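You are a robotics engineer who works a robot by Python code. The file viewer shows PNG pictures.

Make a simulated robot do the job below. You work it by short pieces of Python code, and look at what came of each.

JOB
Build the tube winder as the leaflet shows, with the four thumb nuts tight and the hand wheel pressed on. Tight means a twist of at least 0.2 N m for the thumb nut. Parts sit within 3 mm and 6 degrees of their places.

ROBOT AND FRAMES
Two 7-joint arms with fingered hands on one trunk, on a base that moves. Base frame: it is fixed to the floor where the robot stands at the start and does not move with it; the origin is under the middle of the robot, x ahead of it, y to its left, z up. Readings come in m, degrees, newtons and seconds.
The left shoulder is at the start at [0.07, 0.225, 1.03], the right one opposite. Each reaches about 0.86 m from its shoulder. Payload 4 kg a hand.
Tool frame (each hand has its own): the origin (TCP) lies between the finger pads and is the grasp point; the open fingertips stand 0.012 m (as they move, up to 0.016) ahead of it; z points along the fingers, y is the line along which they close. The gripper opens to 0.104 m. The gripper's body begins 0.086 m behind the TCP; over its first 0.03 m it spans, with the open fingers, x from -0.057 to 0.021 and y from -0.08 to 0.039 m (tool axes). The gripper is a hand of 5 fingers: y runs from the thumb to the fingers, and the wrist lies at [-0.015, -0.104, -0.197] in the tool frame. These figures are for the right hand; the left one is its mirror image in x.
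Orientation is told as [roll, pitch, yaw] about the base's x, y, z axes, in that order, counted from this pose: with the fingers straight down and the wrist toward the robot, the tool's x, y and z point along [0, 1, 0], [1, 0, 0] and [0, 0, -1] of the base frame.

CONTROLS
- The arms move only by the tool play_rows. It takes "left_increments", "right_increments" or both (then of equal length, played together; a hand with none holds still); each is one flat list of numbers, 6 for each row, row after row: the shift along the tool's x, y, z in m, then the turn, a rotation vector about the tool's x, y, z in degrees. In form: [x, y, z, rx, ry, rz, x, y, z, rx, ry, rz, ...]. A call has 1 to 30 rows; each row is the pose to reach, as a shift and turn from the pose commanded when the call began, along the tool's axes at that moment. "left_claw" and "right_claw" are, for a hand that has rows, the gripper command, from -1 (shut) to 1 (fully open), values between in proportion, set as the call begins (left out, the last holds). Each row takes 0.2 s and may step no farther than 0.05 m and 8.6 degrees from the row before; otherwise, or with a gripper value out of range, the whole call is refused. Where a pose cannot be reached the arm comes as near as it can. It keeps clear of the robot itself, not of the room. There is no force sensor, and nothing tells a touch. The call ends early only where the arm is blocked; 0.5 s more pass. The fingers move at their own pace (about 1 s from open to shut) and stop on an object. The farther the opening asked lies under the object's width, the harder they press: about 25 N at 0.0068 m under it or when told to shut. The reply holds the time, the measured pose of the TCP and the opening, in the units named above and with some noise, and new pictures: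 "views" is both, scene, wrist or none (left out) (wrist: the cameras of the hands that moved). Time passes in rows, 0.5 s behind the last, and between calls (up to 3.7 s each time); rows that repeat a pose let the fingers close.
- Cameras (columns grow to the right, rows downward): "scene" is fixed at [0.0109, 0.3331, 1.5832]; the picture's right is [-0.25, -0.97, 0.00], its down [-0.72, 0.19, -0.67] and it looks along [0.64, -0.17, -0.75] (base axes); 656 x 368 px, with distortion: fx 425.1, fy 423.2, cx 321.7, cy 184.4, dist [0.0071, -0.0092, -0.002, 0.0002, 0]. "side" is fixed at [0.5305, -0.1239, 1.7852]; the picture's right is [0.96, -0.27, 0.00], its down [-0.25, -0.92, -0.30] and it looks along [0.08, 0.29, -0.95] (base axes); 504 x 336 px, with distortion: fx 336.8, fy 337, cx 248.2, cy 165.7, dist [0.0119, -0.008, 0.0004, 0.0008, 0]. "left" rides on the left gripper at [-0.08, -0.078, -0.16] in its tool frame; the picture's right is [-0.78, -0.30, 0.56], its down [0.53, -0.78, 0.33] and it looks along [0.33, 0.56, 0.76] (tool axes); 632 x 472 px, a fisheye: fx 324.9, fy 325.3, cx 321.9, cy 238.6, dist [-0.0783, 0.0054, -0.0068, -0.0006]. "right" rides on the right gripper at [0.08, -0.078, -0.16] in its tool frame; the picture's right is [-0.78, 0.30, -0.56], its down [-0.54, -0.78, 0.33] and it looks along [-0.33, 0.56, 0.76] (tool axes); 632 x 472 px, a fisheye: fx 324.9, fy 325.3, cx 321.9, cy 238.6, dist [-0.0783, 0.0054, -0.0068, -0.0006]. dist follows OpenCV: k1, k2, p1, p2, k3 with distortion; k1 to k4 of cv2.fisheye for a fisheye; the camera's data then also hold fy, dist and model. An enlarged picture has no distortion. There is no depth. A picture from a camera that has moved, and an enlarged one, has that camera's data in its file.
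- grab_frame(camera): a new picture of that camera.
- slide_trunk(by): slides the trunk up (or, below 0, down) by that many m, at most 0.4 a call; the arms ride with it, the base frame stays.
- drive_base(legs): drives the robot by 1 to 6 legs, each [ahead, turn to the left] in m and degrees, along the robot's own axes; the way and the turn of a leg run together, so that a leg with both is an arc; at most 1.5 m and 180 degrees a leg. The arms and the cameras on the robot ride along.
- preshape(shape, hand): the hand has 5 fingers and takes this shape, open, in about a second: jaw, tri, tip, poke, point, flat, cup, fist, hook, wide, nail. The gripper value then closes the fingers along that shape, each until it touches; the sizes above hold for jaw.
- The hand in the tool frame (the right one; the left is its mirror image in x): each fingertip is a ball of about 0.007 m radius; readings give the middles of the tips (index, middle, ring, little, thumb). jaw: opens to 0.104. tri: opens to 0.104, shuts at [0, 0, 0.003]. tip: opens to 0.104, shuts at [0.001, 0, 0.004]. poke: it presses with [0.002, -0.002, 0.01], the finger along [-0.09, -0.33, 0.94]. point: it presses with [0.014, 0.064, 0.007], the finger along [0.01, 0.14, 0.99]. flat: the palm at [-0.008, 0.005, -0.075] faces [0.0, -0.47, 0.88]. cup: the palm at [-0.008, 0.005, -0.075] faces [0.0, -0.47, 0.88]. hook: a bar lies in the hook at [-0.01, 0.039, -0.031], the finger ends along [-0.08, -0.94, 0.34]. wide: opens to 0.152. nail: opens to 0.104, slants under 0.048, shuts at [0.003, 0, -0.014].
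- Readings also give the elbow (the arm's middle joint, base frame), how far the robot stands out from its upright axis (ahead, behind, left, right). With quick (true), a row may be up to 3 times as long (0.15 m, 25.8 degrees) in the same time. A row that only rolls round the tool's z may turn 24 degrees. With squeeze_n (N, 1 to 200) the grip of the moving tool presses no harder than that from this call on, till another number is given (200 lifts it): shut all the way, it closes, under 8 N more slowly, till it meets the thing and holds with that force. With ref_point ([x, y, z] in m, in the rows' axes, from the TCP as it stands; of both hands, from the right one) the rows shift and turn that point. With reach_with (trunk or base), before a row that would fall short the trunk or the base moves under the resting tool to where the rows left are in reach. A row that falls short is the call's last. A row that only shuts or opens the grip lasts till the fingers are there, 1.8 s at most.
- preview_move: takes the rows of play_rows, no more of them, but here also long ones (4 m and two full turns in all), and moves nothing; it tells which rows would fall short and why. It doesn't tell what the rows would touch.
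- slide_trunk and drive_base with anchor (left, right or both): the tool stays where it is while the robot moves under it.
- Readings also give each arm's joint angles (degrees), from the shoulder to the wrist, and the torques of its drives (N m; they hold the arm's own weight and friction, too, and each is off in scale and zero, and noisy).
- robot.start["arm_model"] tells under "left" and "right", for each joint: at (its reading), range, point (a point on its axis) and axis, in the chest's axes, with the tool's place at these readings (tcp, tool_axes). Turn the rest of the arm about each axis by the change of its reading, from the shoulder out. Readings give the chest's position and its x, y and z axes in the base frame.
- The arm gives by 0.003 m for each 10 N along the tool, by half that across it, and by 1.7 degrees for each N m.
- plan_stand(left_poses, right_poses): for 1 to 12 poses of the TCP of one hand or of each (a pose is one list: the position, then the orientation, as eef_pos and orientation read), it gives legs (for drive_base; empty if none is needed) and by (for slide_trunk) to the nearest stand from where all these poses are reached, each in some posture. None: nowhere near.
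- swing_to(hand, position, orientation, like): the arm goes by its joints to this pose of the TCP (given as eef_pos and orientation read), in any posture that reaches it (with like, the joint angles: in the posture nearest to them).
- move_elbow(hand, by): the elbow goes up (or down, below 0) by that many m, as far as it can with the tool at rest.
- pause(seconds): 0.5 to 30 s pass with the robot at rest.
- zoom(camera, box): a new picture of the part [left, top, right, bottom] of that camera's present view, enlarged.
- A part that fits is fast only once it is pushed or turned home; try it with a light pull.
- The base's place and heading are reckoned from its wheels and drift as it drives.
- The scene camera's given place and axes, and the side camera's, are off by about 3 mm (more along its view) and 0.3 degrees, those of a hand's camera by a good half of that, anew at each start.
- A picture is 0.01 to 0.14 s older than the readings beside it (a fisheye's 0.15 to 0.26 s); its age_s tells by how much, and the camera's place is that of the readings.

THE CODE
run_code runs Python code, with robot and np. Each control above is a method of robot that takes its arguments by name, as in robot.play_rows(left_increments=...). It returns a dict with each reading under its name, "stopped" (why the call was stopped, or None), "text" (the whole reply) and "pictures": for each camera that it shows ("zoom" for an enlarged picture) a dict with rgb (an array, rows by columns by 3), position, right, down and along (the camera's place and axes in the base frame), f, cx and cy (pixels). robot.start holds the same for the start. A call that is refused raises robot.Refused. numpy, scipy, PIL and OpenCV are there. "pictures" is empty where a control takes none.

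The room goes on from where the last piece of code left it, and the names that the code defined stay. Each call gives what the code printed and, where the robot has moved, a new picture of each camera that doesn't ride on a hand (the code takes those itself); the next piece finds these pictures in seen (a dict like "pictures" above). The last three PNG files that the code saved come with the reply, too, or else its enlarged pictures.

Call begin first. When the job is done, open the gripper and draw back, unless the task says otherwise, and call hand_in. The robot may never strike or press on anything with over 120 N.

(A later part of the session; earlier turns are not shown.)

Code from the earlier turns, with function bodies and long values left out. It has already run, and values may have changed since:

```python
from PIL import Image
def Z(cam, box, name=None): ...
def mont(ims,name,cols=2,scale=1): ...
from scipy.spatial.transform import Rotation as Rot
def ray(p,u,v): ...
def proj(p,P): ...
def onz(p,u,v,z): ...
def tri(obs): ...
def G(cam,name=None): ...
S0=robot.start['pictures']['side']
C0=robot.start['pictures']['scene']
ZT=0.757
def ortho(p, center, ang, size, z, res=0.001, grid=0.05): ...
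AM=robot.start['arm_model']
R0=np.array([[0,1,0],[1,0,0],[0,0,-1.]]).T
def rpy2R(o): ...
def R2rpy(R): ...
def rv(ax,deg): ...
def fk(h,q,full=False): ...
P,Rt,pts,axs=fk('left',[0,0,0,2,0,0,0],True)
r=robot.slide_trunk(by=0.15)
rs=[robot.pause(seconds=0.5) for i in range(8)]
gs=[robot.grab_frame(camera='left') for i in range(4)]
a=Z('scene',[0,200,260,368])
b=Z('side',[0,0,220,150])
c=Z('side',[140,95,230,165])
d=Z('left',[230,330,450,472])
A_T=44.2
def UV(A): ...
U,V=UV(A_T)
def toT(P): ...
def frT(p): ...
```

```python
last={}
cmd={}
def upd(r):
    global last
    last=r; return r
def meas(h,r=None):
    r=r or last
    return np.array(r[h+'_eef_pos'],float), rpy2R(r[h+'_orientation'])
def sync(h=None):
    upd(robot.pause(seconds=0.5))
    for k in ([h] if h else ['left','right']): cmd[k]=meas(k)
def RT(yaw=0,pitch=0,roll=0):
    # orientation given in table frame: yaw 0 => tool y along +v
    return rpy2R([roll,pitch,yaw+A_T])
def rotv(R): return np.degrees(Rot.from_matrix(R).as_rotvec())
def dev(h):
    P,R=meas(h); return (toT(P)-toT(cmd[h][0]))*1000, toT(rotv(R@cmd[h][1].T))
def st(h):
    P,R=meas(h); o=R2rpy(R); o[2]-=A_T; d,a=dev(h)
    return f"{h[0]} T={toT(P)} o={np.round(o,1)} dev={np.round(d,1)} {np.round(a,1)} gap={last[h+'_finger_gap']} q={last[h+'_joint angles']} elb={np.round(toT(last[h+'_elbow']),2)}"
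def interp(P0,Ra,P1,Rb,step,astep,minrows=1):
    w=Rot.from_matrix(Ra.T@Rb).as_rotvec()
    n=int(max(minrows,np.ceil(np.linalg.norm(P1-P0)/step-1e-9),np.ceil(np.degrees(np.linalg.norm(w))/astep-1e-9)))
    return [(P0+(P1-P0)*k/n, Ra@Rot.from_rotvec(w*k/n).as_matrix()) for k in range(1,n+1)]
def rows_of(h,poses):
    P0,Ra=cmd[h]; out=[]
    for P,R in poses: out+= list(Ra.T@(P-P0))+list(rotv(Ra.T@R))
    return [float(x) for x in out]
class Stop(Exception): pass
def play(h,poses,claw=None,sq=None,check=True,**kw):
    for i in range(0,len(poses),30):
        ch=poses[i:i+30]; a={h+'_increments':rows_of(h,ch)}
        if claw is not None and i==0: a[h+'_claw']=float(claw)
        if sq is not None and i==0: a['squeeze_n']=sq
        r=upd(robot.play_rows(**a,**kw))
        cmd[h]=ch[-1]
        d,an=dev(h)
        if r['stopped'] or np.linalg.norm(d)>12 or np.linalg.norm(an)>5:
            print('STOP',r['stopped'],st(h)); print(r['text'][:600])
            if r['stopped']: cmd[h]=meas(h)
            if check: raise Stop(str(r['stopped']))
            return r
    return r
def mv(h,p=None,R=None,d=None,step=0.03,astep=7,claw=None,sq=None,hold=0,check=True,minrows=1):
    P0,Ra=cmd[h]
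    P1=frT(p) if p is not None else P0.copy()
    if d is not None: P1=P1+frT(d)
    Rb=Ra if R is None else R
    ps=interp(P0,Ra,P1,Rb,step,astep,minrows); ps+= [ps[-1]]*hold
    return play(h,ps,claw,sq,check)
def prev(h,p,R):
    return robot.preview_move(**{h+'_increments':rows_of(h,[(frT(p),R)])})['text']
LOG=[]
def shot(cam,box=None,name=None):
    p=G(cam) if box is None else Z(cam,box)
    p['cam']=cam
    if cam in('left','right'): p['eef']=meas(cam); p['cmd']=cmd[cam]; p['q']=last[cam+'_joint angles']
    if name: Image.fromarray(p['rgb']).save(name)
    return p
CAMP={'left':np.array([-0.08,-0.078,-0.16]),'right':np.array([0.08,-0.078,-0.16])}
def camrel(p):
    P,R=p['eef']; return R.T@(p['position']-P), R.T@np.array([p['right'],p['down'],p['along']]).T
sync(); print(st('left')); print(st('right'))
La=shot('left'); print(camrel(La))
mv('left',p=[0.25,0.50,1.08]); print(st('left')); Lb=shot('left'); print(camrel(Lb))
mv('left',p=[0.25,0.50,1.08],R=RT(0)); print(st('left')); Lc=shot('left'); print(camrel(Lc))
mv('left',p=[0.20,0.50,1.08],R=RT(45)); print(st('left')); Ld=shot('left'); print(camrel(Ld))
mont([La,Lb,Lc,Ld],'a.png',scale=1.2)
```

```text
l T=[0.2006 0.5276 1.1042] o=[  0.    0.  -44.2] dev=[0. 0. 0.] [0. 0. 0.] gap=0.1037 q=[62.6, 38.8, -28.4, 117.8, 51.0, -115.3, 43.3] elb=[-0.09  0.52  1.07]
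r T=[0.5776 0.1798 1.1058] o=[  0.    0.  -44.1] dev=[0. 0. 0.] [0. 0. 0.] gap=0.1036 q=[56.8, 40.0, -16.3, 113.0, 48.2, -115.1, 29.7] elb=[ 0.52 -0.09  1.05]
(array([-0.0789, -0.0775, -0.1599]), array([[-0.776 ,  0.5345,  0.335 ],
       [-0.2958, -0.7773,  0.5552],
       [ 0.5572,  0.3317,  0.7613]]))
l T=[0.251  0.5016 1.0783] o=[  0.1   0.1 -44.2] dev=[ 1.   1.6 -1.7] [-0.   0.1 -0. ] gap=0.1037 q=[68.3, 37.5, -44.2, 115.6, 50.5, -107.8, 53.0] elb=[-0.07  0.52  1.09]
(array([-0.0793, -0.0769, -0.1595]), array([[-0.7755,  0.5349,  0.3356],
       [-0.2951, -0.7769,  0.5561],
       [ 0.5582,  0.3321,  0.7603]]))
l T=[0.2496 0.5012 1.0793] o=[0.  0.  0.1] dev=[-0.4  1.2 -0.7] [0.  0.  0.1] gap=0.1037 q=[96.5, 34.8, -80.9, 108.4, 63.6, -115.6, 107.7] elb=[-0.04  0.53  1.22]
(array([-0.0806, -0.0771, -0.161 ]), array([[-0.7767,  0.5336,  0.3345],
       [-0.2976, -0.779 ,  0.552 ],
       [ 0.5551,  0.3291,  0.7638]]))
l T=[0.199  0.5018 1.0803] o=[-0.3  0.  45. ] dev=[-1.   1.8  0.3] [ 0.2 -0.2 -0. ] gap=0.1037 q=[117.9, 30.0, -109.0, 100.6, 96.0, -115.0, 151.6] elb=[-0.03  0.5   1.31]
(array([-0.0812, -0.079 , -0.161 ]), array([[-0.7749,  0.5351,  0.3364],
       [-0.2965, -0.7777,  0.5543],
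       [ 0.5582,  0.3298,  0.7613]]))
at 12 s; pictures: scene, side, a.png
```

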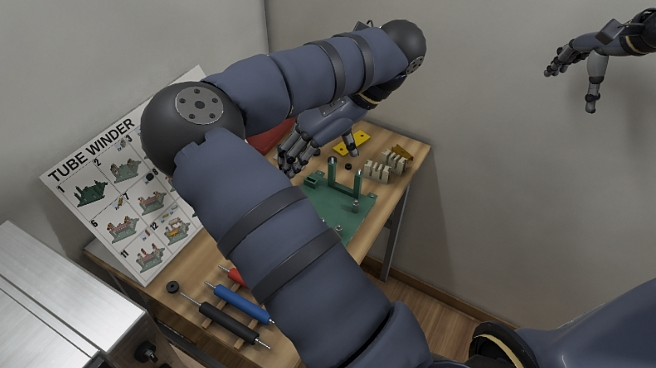

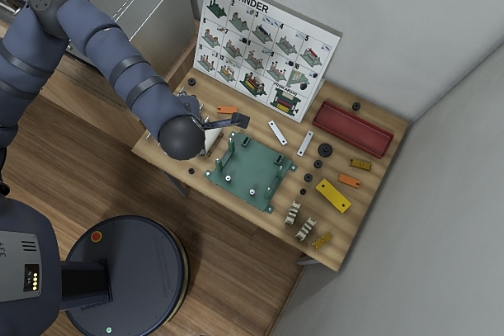

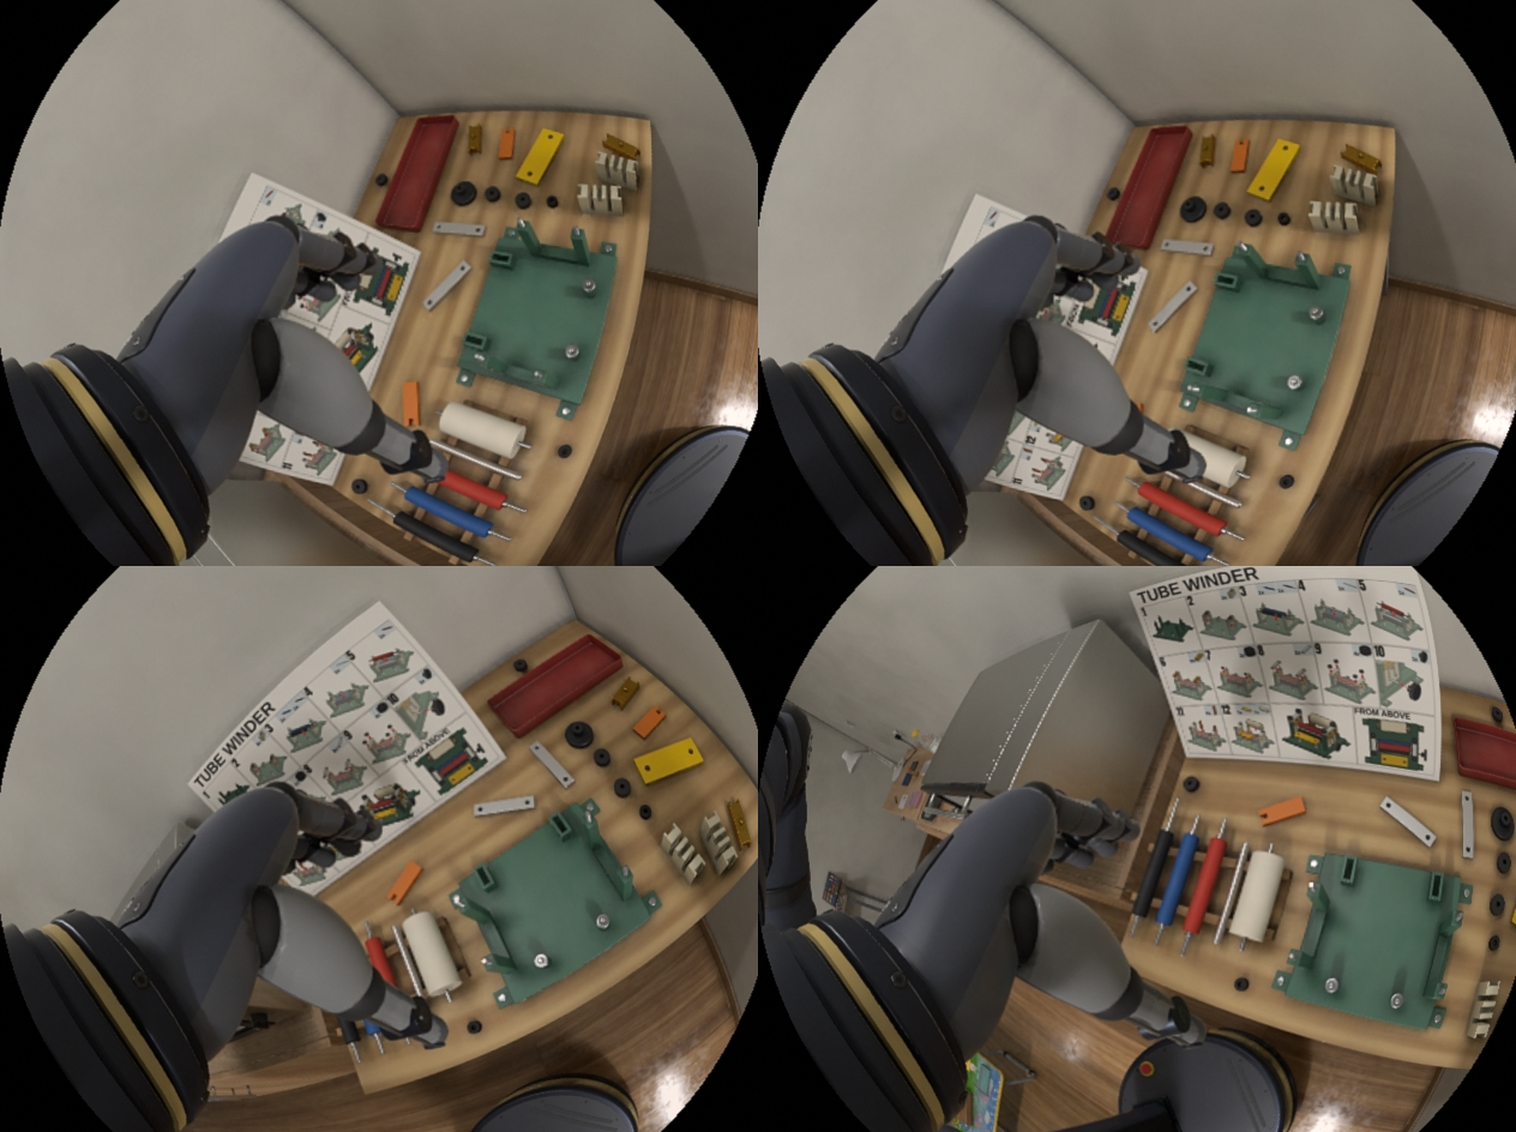

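```python
X,e=tri([(C0,9,221),(Ld,283.5,45)]); print(toT(X),e)
print(toT(onz(C0,147,312,X[2])))
print('leaflet top right',toT(tri([(C0,199,65),(S0,341,35),(Lc,381/1.2,(602-566)/1.2)])[0]),'bottom right',toT(tri([(C0,262,166),(S0,305,127),(Lc,505/1.2,(760-566)/1.2)])[0]))
ims=[Z('left',b) for b in ([320,20,420,90],[405,15,505,85],[470,15,570,85],[335,70,435,140],[410,70,510,140],[350,105,450,175],[420,105,510,175],[485,100,575,180])]
mont(ims[:4],'a.png',scale=1.2); mont(ims[4:],'b.png',scale=1.2)
```

```text
[-0.138   0.9074  1.0078] [3.0, 3.0]
[-0.1324  0.592   1.0078]
leaflet top right [0.365  0.9414 1.0228] bottom right [0.3749 0.7949 0.748 ]
at 12 s; pictures: a.png, b.png
```

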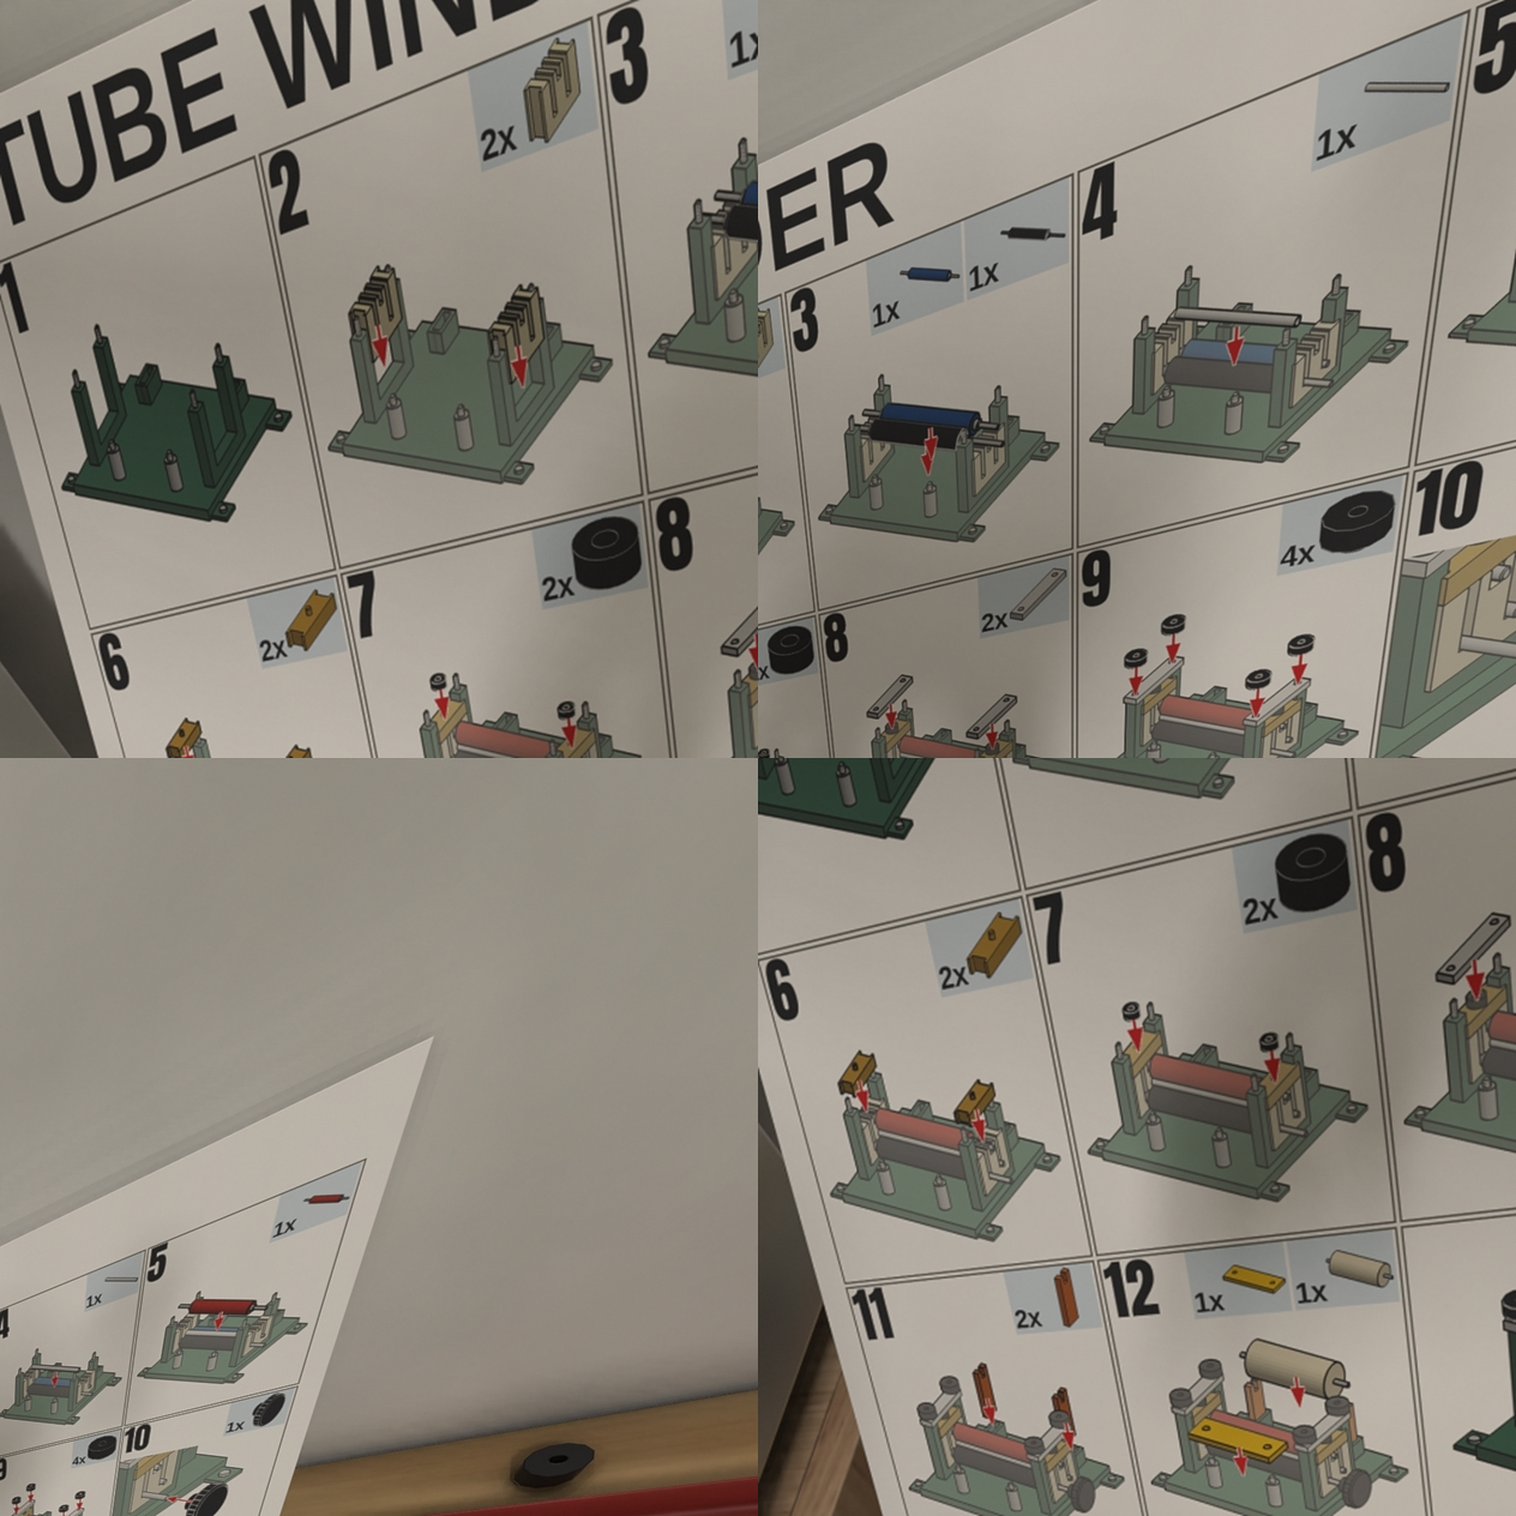

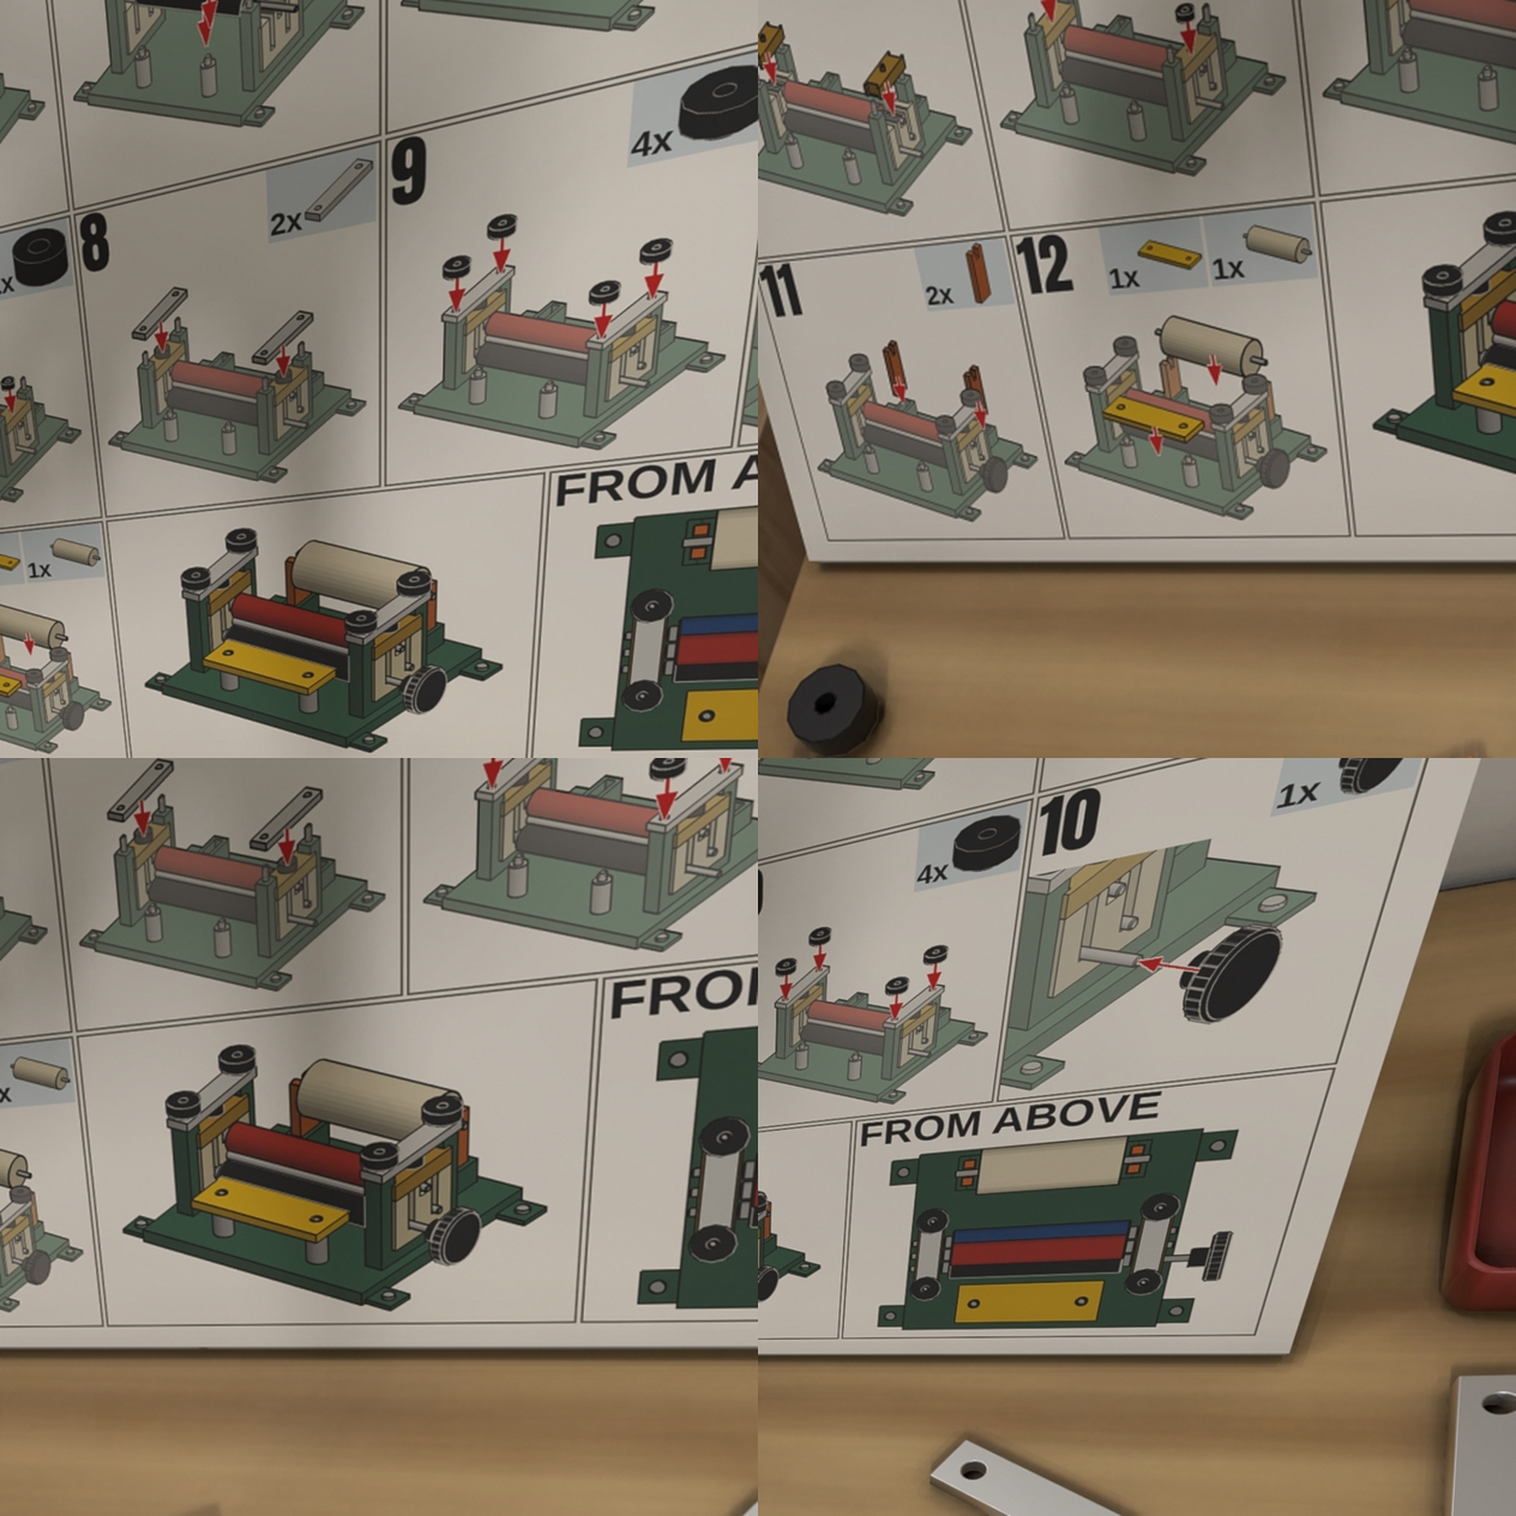

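```python
mv('left',p=[0.20,0.48,1.06],R=RT(-44.2))
upd(robot.slide_trunk(by=0.12)); sync()
def mvb(h,P,R,**k): return mv(h,p=toT(P),R=R,**k)
mvb('right',[0.42,-0.15,1.10],rpy2R([0,0,10])); print(st('right'),last['right_elbow'])
mvb('right',[0.38,-0.11,1.02],rpy2R([0,0,20])); print(st('right'),last['right_elbow'])
mvb('left',[0.42,0.2,1.05],rpy2R([0,0,-15])); print(st('left'),last['left_elbow'])
print(last['text'])
```

```text
r T=[0.4005 0.198  1.0996] o=[  0.1   0.1 -34.2] dev=[ 0.2  1.5 -0.4] [-0.   0.1 -0. ] gap=0.1036 q=[47.4, 44.1, -43.7, 140.4, 44.2, -103.7, 57.3] elb=[ 0.5  -0.12  1.14] [0.2608, -0.4444, 1.1406]
r T=[0.3453 0.1957 1.0208] o=[ -0.1   0.3 -24.6] dev=[ 1.5 -0.   0.8] [-0.3  0.  -0.4] gap=0.1038 q=[36.6, 44.4, -55.6, 142.9, 29.3, -92.4, 54.4] elb=[ 0.48 -0.15  1.11] [0.2255, -0.446, 1.1089]
l T=[0.1484 0.4397 1.049 ] o=[ -0.1  -0.3 -59.3] dev=[-1.  -0.9 -1. ] [ 0.1 -0.3 -0.1] gap=0.1037 q=[108.0, 66.2, -123.2, 140.0, 44.6, -57.8, 73.6] elb=[-0.22  0.52  1.34] [0.2146, 0.52, 1.3377]
time: 22.1
left_eef_pos: [0.4187, 0.2001, 1.049]
left_orientation: [-0.1, -0.3, -15.1]
left_finger_gap: 0.1037
left_shape: jaw
left_fingertips: [[-0.006, 0.0586, 0.0031], [0.0109, 0.0589, 0.0039], [0.0275, 0.0603, 0.0], [0.0436, 0.0572, -0.0187], [-0.0005, -0.0588, 0.0021]]
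left_joint angles: [108.0, 66.2, -123.2, 140.0, 44.6, -57.8, 73.6]
left_joint torques: [9.84, -2.9, 5.81, 1.49, -0.5, 0.2, 0.07]
left_elbow: [0.2146, 0.52, 1.3377]
right_eef_pos: [0.3809, -0.1107, 1.0211]
right_orientation: [0.0, 0.3, 20.2]
right_finger_gap: 0.1038
right_shape: jaw
right_fingertips: [[0.006, 0.0579, 0.0036], [-0.0117, 0.0588, 0.0047], [-0.0283, 0.0592, 0.0005], [-0.043, 0.0569, -0.019], [0.0006, -0.0586, 0.0026]]
right_joint angles: [36.8, 44.6, -55.3, 142.9, 29.9, -92.1, 54.0]
right_joint torques: [9.16, 3.59, 4.4, 3.19, -0.66, 0.32, 0.04]
right_elbow: [0.2275, -0.445, 1.1093]
left joints allow a turn about the tool's z of: [230.0, -100.0]
trunk travel left (down, up): [-0.795, 0.145]
robot x, y, heading: [0.0008, -0.0004, 0.1]
stands out: [0.497, 0.27, 0.591, 0.521]
chest position: [-0.0006, 0.0003, 1.2998]
chest axes: [[1.0, 0.0, 0.0], [0.0, 1.0, -0.0004], [0.0, 0.0004, 1.0]]
at 22 s; pictures: scene, side
```

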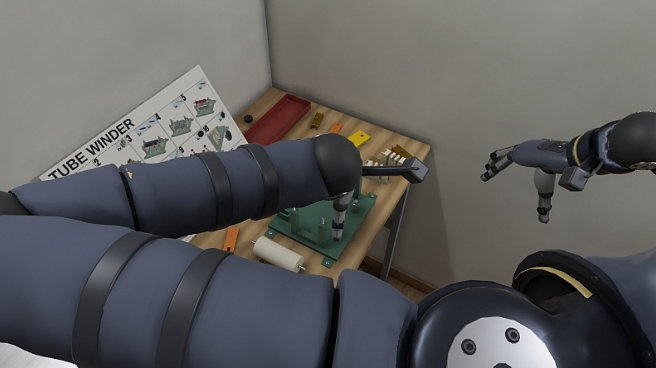

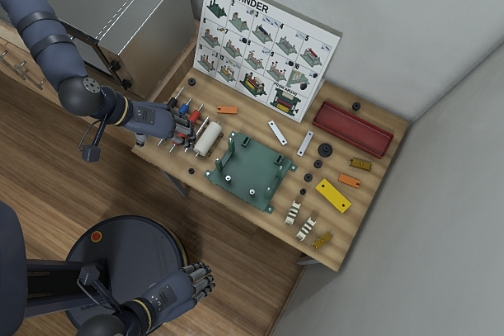

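```python
upd(robot.move_elbow(hand='right',by=-0.12)); print(st('right'),last['right_elbow'],last['stopped'])
upd(robot.move_elbow(hand='left',by=-0.22)); print(st('left'),last['left_elbow'],last['stopped'])
print(last['stands out'])
```

```text
r T=[0.3458 0.1956 1.0214] o=[  0.1  -0.1 -24. ] dev=[ 2.  -0.1  1.4] [0.1 0.1 0.2] gap=0.1038 q=[10.7, 18.6, -26.3, 142.9, 15.1, -105.7, 20.5] elb=[ 0.33 -0.12  0.99] [0.1449, -0.3223, 0.9932] None
l T=[0.1477 0.4402 1.0498] o=[ -0.2  -0.3 -59.2] dev=[-1.7 -0.3 -0.2] [-0.  -0.4 -0. ] gap=0.1037 q=[24.2, 53.1, -28.0, 139.9, 41.9, -88.1, 41.1] elb=[-0.23  0.46  1.12] [0.1712, 0.4841, 1.118] None
[0.498, 0.27, 0.559, 0.393]
at 26 s; pictures: scene, side
```

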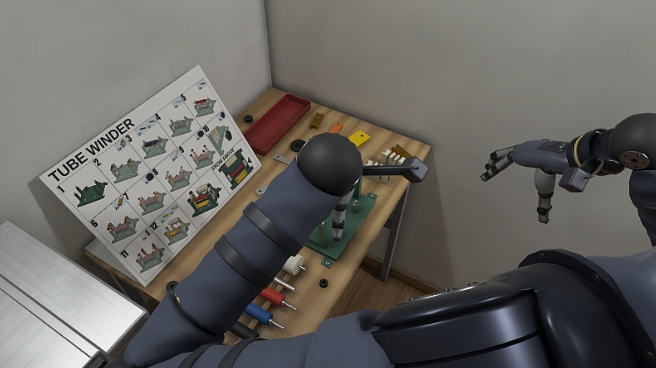

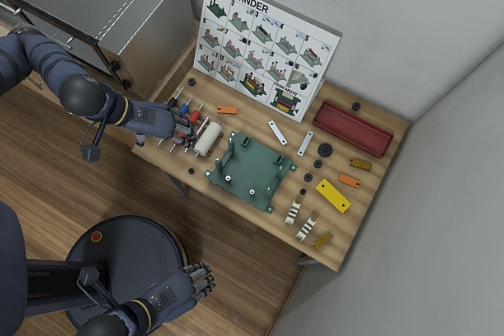

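```python
upd(robot.drive_base(legs=[[0,-10],[0.27,0],[0,54]])); print(last['text'])
sync(); print(st('left')); print(st('right')); print(toT(last['chest position']))
```

```text
time: 31.3
left_eef_pos: [0.4215, 0.3918, 1.0505]
left_orientation: [-0.1, -0.3, 29.1]
left_finger_gap: 0.1037
left_shape: jaw
left_fingertips: [[-0.006, 0.0586, 0.0031], [0.0109, 0.0589, 0.0039], [0.0275, 0.0603, 0.0], [0.0436, 0.0572, -0.0187], [-0.0005, -0.0588, 0.0021]]
left_joint angles: [24.4, 53.0, -28.2, 139.8, 41.9, -88.1, 41.1]
left_joint torques: [8.39, 6.74, 4.84, 3.31, -0.5, 0.76, -0.02]
left_elbow: [0.0443, 0.4231, 1.1206]
right_eef_pos: [0.6114, 0.1425, 1.0217]
right_orientation: [-0.1, -0.3, 64.3]
right_finger_gap: 0.1038
right_shape: jaw
right_fingertips: [[0.006, 0.0579, 0.0036], [-0.0117, 0.0588, 0.0047], [-0.0283, 0.0592, 0.0005], [-0.043, 0.0569, -0.019], [0.0006, -0.0586, 0.0026]]
right_joint angles: [10.6, 18.6, -26.5, 143.0, 14.7, -105.6, 20.4]
right_joint torques: [6.39, 1.61, 2.04, 4.49, -0.19, 0.66, 0.04]
right_elbow: [0.5843, -0.1735, 0.9933]
trunk travel left (down, up): [-0.795, 0.145]
robot x, y, heading: [0.2602, -0.0438, 44.0]
stands out: [0.498, 0.27, 0.559, 0.393]
chest position: [0.2617, -0.044, 1.3009]
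chest axes: [[0.7185, 0.6955, -0.0003], [-0.6955, 0.7185, 0.0004], [0.0005, -0.0001, 1.0]]
l T=[0.0129 0.5754 1.0505] o=[  0.   -0.3 -15.2] dev=[0. 0. 0.] [0. 0. 0.] gap=0.1037 q=[24.4, 53.1, -28.2, 139.8, 41.9, -88.1, 41.1] elb=[-0.27  0.33  1.12]
r T=[0.3242 0.5375 1.0217] o=[-0.1 -0.3 20.1] dev=[0. 0. 0.] [0. 0. 0.] gap=0.1038 q=[10.6, 18.6, -26.5, 143.0, 14.7, -105.6, 20.4] elb=[0.53 0.3  0.99]
[0.2136 0.1569 1.3009]
at 32 s; pictures: scene, side
```

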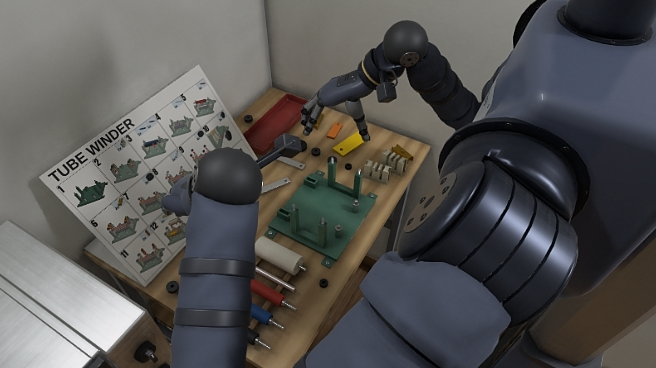

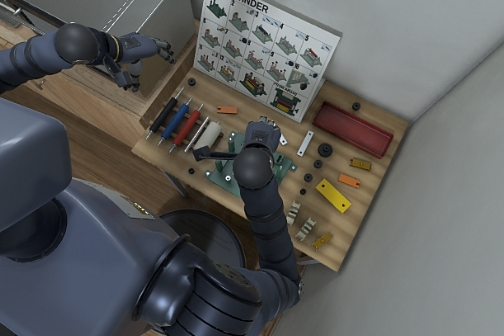

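```python
SZ={'left':(632,472),'right':(632,472),'side':(504,336),'scene':(656,368)}
def look(cam,p,size,g=None,name=None):
    # zoom on table-frame point p with field of about size m
    g=g or shot(cam); P=frT(p); u,v=proj(g,P)[0]; d=np.linalg.norm(P-g['position'])
    hw=max(size/d*g['f']/2,12); W,H=SZ[cam]; hh=hw if cam in('left','right') else hw*H/W
    if not(0<u<W and 0<v<H): return None
    hw2=min(hw,u,W-u); hh2=min(hh,v,H-v)
    if hw2<6 or hh2<6: return None
    z=shot(cam,[float(u-hw2),float(v-hh2),float(u+hw2),float(v+hh2)],name)
    return z
LO=np.array([0.375,0.795,0.752]); LS=np.array([0,0.147,0.274]); LS=LS/np.linalg.norm(LS)
def leaf(a,b): return LO+np.array([-a,0,0])+LS*b
CAL={'left':[],'right':[]}
def calshot(h):
    upd(robot.pause(seconds=0.5))
    g=shot(h)
    zs=[look(h,leaf(a,b),0.2,g) for a,b in[(0.1,0.08),(0.3,0.08),(0.1,0.22),(0.3,0.22)]]
    m=[look(h,p,0.16,g) for p in([0.23,0.55,0.80],[0.39,0.55,0.80])]
    CAL[h].append(dict(g=g,zs=[z for z in zs if z],m=[z for z in m if z],r=last))
    print(st(h))
mv('left',p=[-0.03,0.50,1.08],R=RT(-15))
for p,o in [([0.33,0.54,1.0],(20,0,0)),([0.36,0.55,0.97],(50,0,0)),([0.36,0.55,0.97],(75,0,0)),([0.36,0.60,0.99],(45,-25,0)),([0.30,0.58,0.97],(30,-15,15)),([0.30,0.56,0.96],(0,0,0)),([0.34,0.58,0.96],(15,-20,-15)),([0.40,0.52,0.97],(40,10,0))]:
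    mv('right',p=p,R=RT(*o)); calshot('right')
mont([c['g'] for c in CAL['right']],'a.png',cols=4,scale=0.6)
```

```text
STOP None l T=[-0.0008  0.5552  1.0581] o=[ -0.1  -0.3 -15.1] dev=[ 29.2  55.2 -21.9] [ 0.3 -0.2 -0.1] gap=0.1037 q=[20.7, 58.1, -23.9, 144.0, 45.0, -86.7, 42.7] elb=[-0.29  0.31  1.14]
time: 32.5
left_eef_pos: [0.3975, 0.3876, 1.0581]
left_orientation: [-0.1, -0.3, 29.1]
left_finger_gap: 0.1037
left_shape: jaw
left_fingertips: [[-0.006, 0.0586, 0.0031], [0.0109, 0.0589, 0.0039], [0.0275, 0.0603, 0.0], [0.0436, 0.0572, -0.0187], [-0.0005, -0.0588, 0.0021]]
left_joint angles: [20.7, 58.1, -23.9, 144.0, 45.0, -86.7, 42.7]
left_joint torques: [7.93, 6.26, 4.41, 2.77, -0.4, 0.52, 0.02]
left_elbow: [0.0196, 0.4232, 1.1377]
left hand out of reach, approached as far as the arm can: row 2 (row 2: joint 4 at its end (1 is at the shoulder); short by 0.018 m and 0.0 degrees)
right_eef_p
Traceback (most recent call last):
  File "code13", line 22, in <module>
    mv('left',p=[-0.03,0.50,1.08],R=RT(-15))
    ~~^^^^^^^^^^^^^^^^^^^^^^^^^^^^^^^^^^^^^^
  File "code8", line 51, in mv
    return play(h,ps,claw,sq,check)
  File "code8", line 42, in play
    if check: raise Stop(str(r['stopped']))
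              ^^^^^^^^^^^^^^^^^^^^^^^^^^^^^
Stop: None
at 33 s; pictures: scene, side
```

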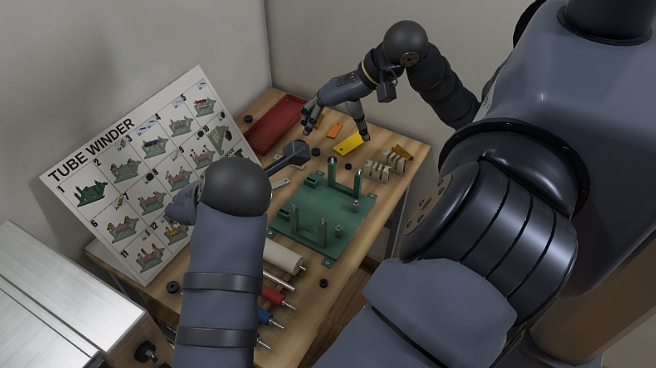

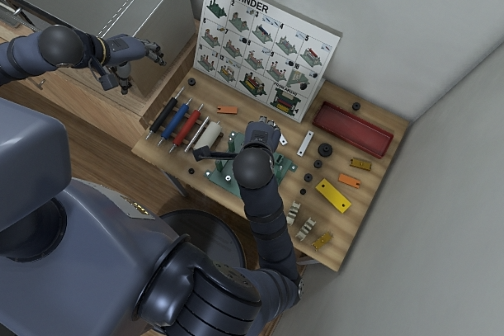

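```python
KNOWN=('time','left_','right_','trunk travel','robot x','stands out','chest','left joints allow','right joints allow')
def extra(r): return [l for l in r['text'].split('\n') if not l.startswith(KNOWN)]
def play(h,poses,claw=None,sq=None,check=True,pre=True,**kw):
    for i in range(0,len(poses),30):
        ch=poses[i:i+30]; a={h+'_increments':rows_of(h,ch)}
        if pre:
            t=robot.preview_move(**a)['text']
            if not t.startswith('every row is in reach'):
                print('PREVIEW',t[:700]); raise Stop('preview')
        if claw is not None and i==0: a[h+'_claw']=float(claw)
        if sq is not None and i==0: a['squeeze_n']=sq
        r=upd(robot.play_rows(**a,**kw))
        cmd[h]=ch[-1]
        d,an=dev(h); ex=extra(r)
        if ex: print('NOTE',ex)
        bad=r['stopped'] or any('out of reach' in l for l in ex)
        if bad or np.linalg.norm(d)>12 or np.linalg.norm(an)>5:
            print('STOP',r['stopped'],st(h))
            if bad: cmd[h]=meas(h)
            if check: raise Stop(str(r['stopped']))
            return r
    return r
sync('left')
for p,o in [([0.33,0.56,1.0],(20,0,0)),([0.36,0.57,0.97],(50,0,0)),([0.36,0.57,0.97],(75,0,0)),([0.36,0.62,0.99],(45,-25,0)),([0.30,0.60,0.97],(30,-15,15)),([0.30,0.58,0.96],(0,0,0)),([0.34,0.60,0.96],(15,-20,-15)),([0.36,0.55,0.97],(40,10,0))]:
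    mv('right',p=p,R=RT(*o)); calshot('right')
mont([c['g'] for c in CAL['right']],'a.png',cols=4,scale=0.6)
```

```text
r T=[0.3297 0.5598 0.9994] o=[-0.1  0.  20.1] dev=[-0.3 -0.2 -0.6] [ 0.  -0.1  0.1] gap=0.1038 q=[9.6, 19.8, -25.0, 137.7, 15.7, -99.4, 18.5] elb=[0.55 0.29 1.  ]
r T=[0.3612 0.5707 0.9681] o=[-0.2  0.  49.7] dev=[ 1.2  0.7 -1.9] [ 0.2 -0.1 -0.3] gap=0.1038 q=[8.6, 32.5, -17.7, 127.8, 46.7, -83.2, -10.6] elb=[0.61 0.29 1.03]
r T=[0.3606 0.5699 0.9705] o=[ 0.1  0.  74.7] dev=[ 0.6 -0.1  0.5] [-0.1  0.  -0.3] gap=0.1038 q=[16.1, 35.2, -20.4, 119.2, 65.6, -86.1, -34.1] elb=[0.62 0.32 1.04]
r T=[0.3602 0.6193 0.9897] o=[ -0.2 -24.7  45. ] dev=[ 0.2 -0.7 -0.3] [-0.1 -0.3 -0.1] gap=0.1038 q=[-2.5, 26.9, -4.3, 124.3, 55.2, -59.1, -26.1] elb=[0.59 0.23 1.01]
r T=[0.2998 0.5984 0.971 ] o=[ 14.8 -14.9  29.8] dev=[-0.2 -1.6  1. ] [ 0.  -0.2 -0.3] gap=0.1038 q=[-0.5, 16.3, -11.4, 125.8, 37.9, -70.2, -2.9] elb=[0.52 0.24 0.98]
r T=[0.301  0.5787 0.9606] o=[-0.1 -0.2 -0.1] dev=[ 1.  -1.3  0.6] [ 0.2 -0.1 -0.1] gap=0.1038 q=[8.6, 11.9, -35.1, 129.2, -7.5, -99.1, 35.0] elb=[0.49 0.29 0.98]
r T=[0.3416 0.5994 0.9587] o=[-14.8 -20.1  15. ] dev=[ 1.6 -0.6 -1.3] [0.  0.2 0.1] gap=0.1038 q=[2.5, 28.2, -41.5, 132.1, -20.7, -74.0, 33.7] elb=[0.58 0.26 1.01]
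r T=[0.352  0.5457 0.9728] o=[-0.3 10.2 39.9] dev=[-8.  -4.3  2.8] [ 0.  -0.4 -0. ] gap=0.1038 q=[18.6, 37.4, -31.7, 130.2, 42.0, -91.3, 11.8] elb=[0.63 0.33 1.05]
at 48 s; pictures: scene, side, a.png
```

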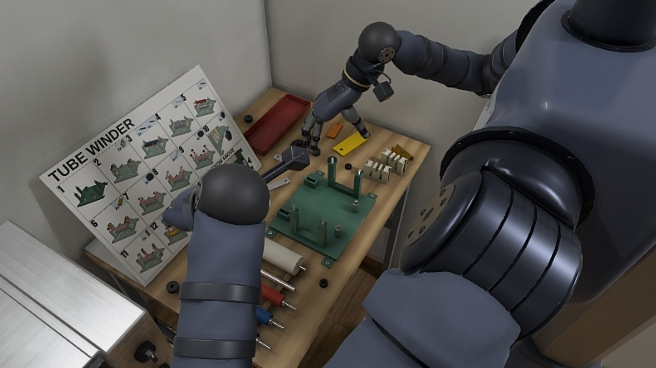

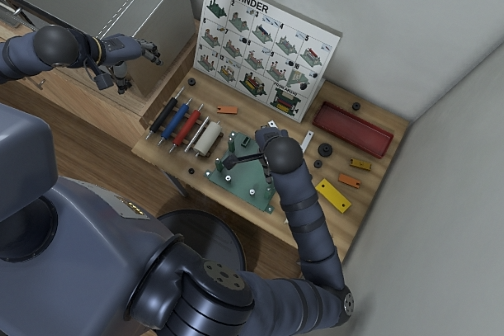

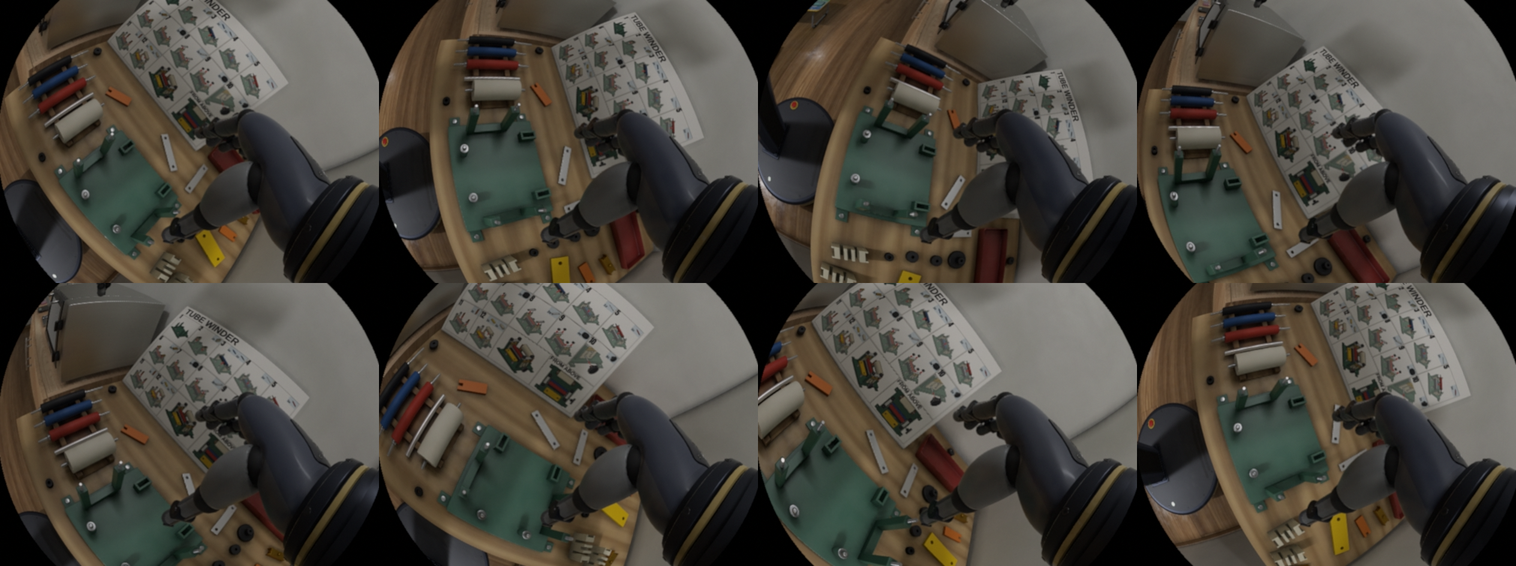

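```python
print(last['right_joint torques'], last['stands out'])
upd(robot.move_elbow(hand='right',by=-0.06)); print(st('right'),extra(last),last['stopped'],last['right_joint torques'], last['stands out'])
CAL['right'][-1]['bad']=True
```

```text
[13.6, 12.67, 3.67, 5.06, -0.13, 0.51, 0.04] [0.473, 0.27, 0.585, 0.488]
r T=[0.3603 0.5501 0.97  ] o=[ 0.  10.1 39.6] dev=[0.3 0.1 0. ] [-0.1 -0.1 -0.4] gap=0.1038 q=[9.3, 19.4, -16.4, 130.2, 31.3, -103.8, -5.2] elb=[0.54 0.3  1.  ] [] None [8.1, 2.41, 1.83, 4.86, 0.01, 0.39, 0.07] [0.478, 0.27, 0.576, 0.398]
at 49 s; pictures: scene, side
```

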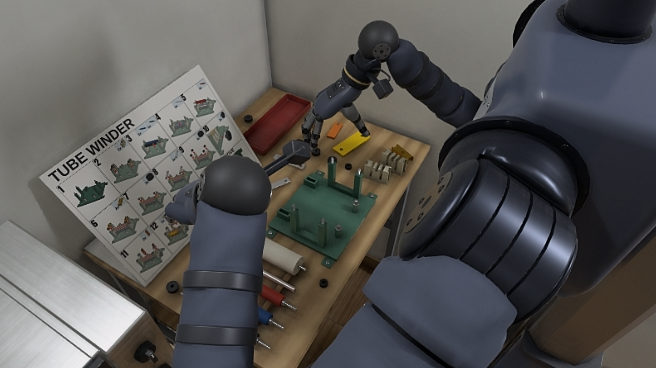

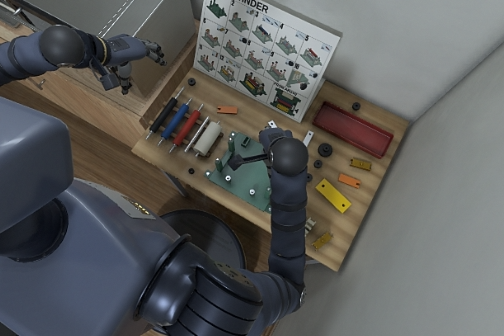

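```python
def chest(r=None):
    r=r or last
    return np.array(r['chest position']), np.array(r['chest axes']).T
def fkb(h,q,r=None):
    c,Rc=chest(r); P,R,pts,axs=fk(h,q,True)
    return c+Rc@P,Rc@R,c+pts@Rc.T,axs@Rc.T
def simik(h,q,poses,r=None,W=np.ones(7)):
    q=np.array(q,float); lim=np.array(AM[h]['range']); out=[]
    for P,R in poses:
        for it in range(6):
            p,Rq,pts,axs=fkb(h,q,r)
            e=np.r_[P-p,Rot.from_matrix(R@Rq.T).as_rotvec()]
            if np.linalg.norm(e)<2e-4: break
            J=np.vstack([np.cross(axs,p-pts).T,axs.T]); w=W.copy()
            for k in range(3):
                dq=np.degrees(w*(J.T@np.linalg.solve((J*w)@J.T+1e-6*np.eye(6),e)))
                hit=((q+dq>lim[:,1])&(dq>0)|(q+dq<lim[:,0])&(dq<0))&(w>1e-5)
                if not hit.any(): break
                w[hit]=1e-6
            q=np.clip(q+dq,lim[:,0]-0.5,lim[:,1]+0.5)
        p,Rq,pts,axs=fkb(h,q,r); out.append((q.copy(),toT(pts[3]),toT(pts[5]),np.linalg.norm(P-p)))
    return out
for a,b in zip(CAL['right'][:-1],CAL['right'][1:]):
    ps=interp(*a['g']['cmd'],*b['g']['cmd'],0.01,2)
    o=simik('right',a['g']['q'],ps,a['r'])
    print(np.round(o[-1][0],1),b['g']['q'],np.round(o[-1][1],3),np.round(toT(b['r']['right_elbow']),3))
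for c in CAL['right']:
    p,R,_,_=fkb('right',c['g']['q'],c['r']); print(np.round((toT(p)-toT(c['g']['cmd'][0]))*1000,1),np.round(toT(rotv(R@c['g']['cmd'][1].T)),2), np.round(toT(c['r']['chest position']),4))
```

```text
[  9.   31.9 -17.6 127.7  46.8 -84.1 -10.9] [8.6, 32.5, -17.7, 127.8, 46.7, -83.2, -10.6] [0.607 0.288 1.024] [0.61  0.29  1.025]
[ 16.4  35.3 -20.8 119.2  65.7 -85.9 -34.2] [16.1, 35.2, -20.4, 119.2, 65.6, -86.1, -34.1] [0.623 0.32  1.044] [0.622 0.319 1.042]
[ -2.6  26.6  -4.1 124.1  55.7 -59.2 -26.7] [-2.5, 26.9, -4.3, 124.3, 55.2, -59.1, -26.1] [0.583 0.232 1.005] [0.586 0.228 1.006]
[ -0.2  15.8 -11.  125.2  38.6 -70.5  -3.8] [-0.5, 16.3, -11.4, 125.8, 37.9, -70.2, -2.9] [0.523 0.243 0.982] [0.523 0.241 0.984]
[  2.6   1.1 -27.3 128.8 -14.1 -96.8  21.8] [8.6, 11.9, -35.1, 129.2, -7.5, -99.1, 35.0] [0.434 0.257 0.971] [0.495 0.291 0.984]
[  2.4  27.6 -41.2 132.1 -20.9 -74.1  33.1] [2.5, 28.2, -41.5, 132.1, -20.7, -74.0, 33.7] [0.578 0.252 1.002] [0.58  0.255 1.007]
[ 18.9  38.1 -31.9 130.1  42.5 -90.6  11.8] [18.6, 37.4, -31.7, 130.2, 42.0, -91.3, 11.8] [0.633 0.326 1.054] [0.631 0.326 1.049]
[0.5 0.1 0.1] [ 0.02 -0.1  -0.05] [0.2121 0.1564 1.3008]
[ 1.1 -0.1 -1.3] [ 0.19  0.08 -0.3 ] [0.212  0.1565 1.3008]
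[ 0.5 -0.3  0. ] [-0.17  0.05 -0.31] [0.2116 0.1565 1.3012]
[ 1.  -0.4 -0.4] [ 0.02 -0.28 -0.26] [0.2117 0.1555 1.3001]
[ 0.2 -1.8  0.1] [ 0.02 -0.23 -0.42] [0.2116 0.1556 1.3001]
[ 0.6 -1.8 -0. ] [ 0.28 -0.06 -0.22] [0.2117 0.1557 1.3   ]
[ 1.  -0.8 -1.8] [-0.13  0.08  0.06] [0.2119 0.1556 1.2999]
[-8.5 -4.9  2.4] [ 0.01 -0.43 -0.17] [0.2027 0.1506 1.3001]
at 49 s; pictures: none, as the robot has not moved
```

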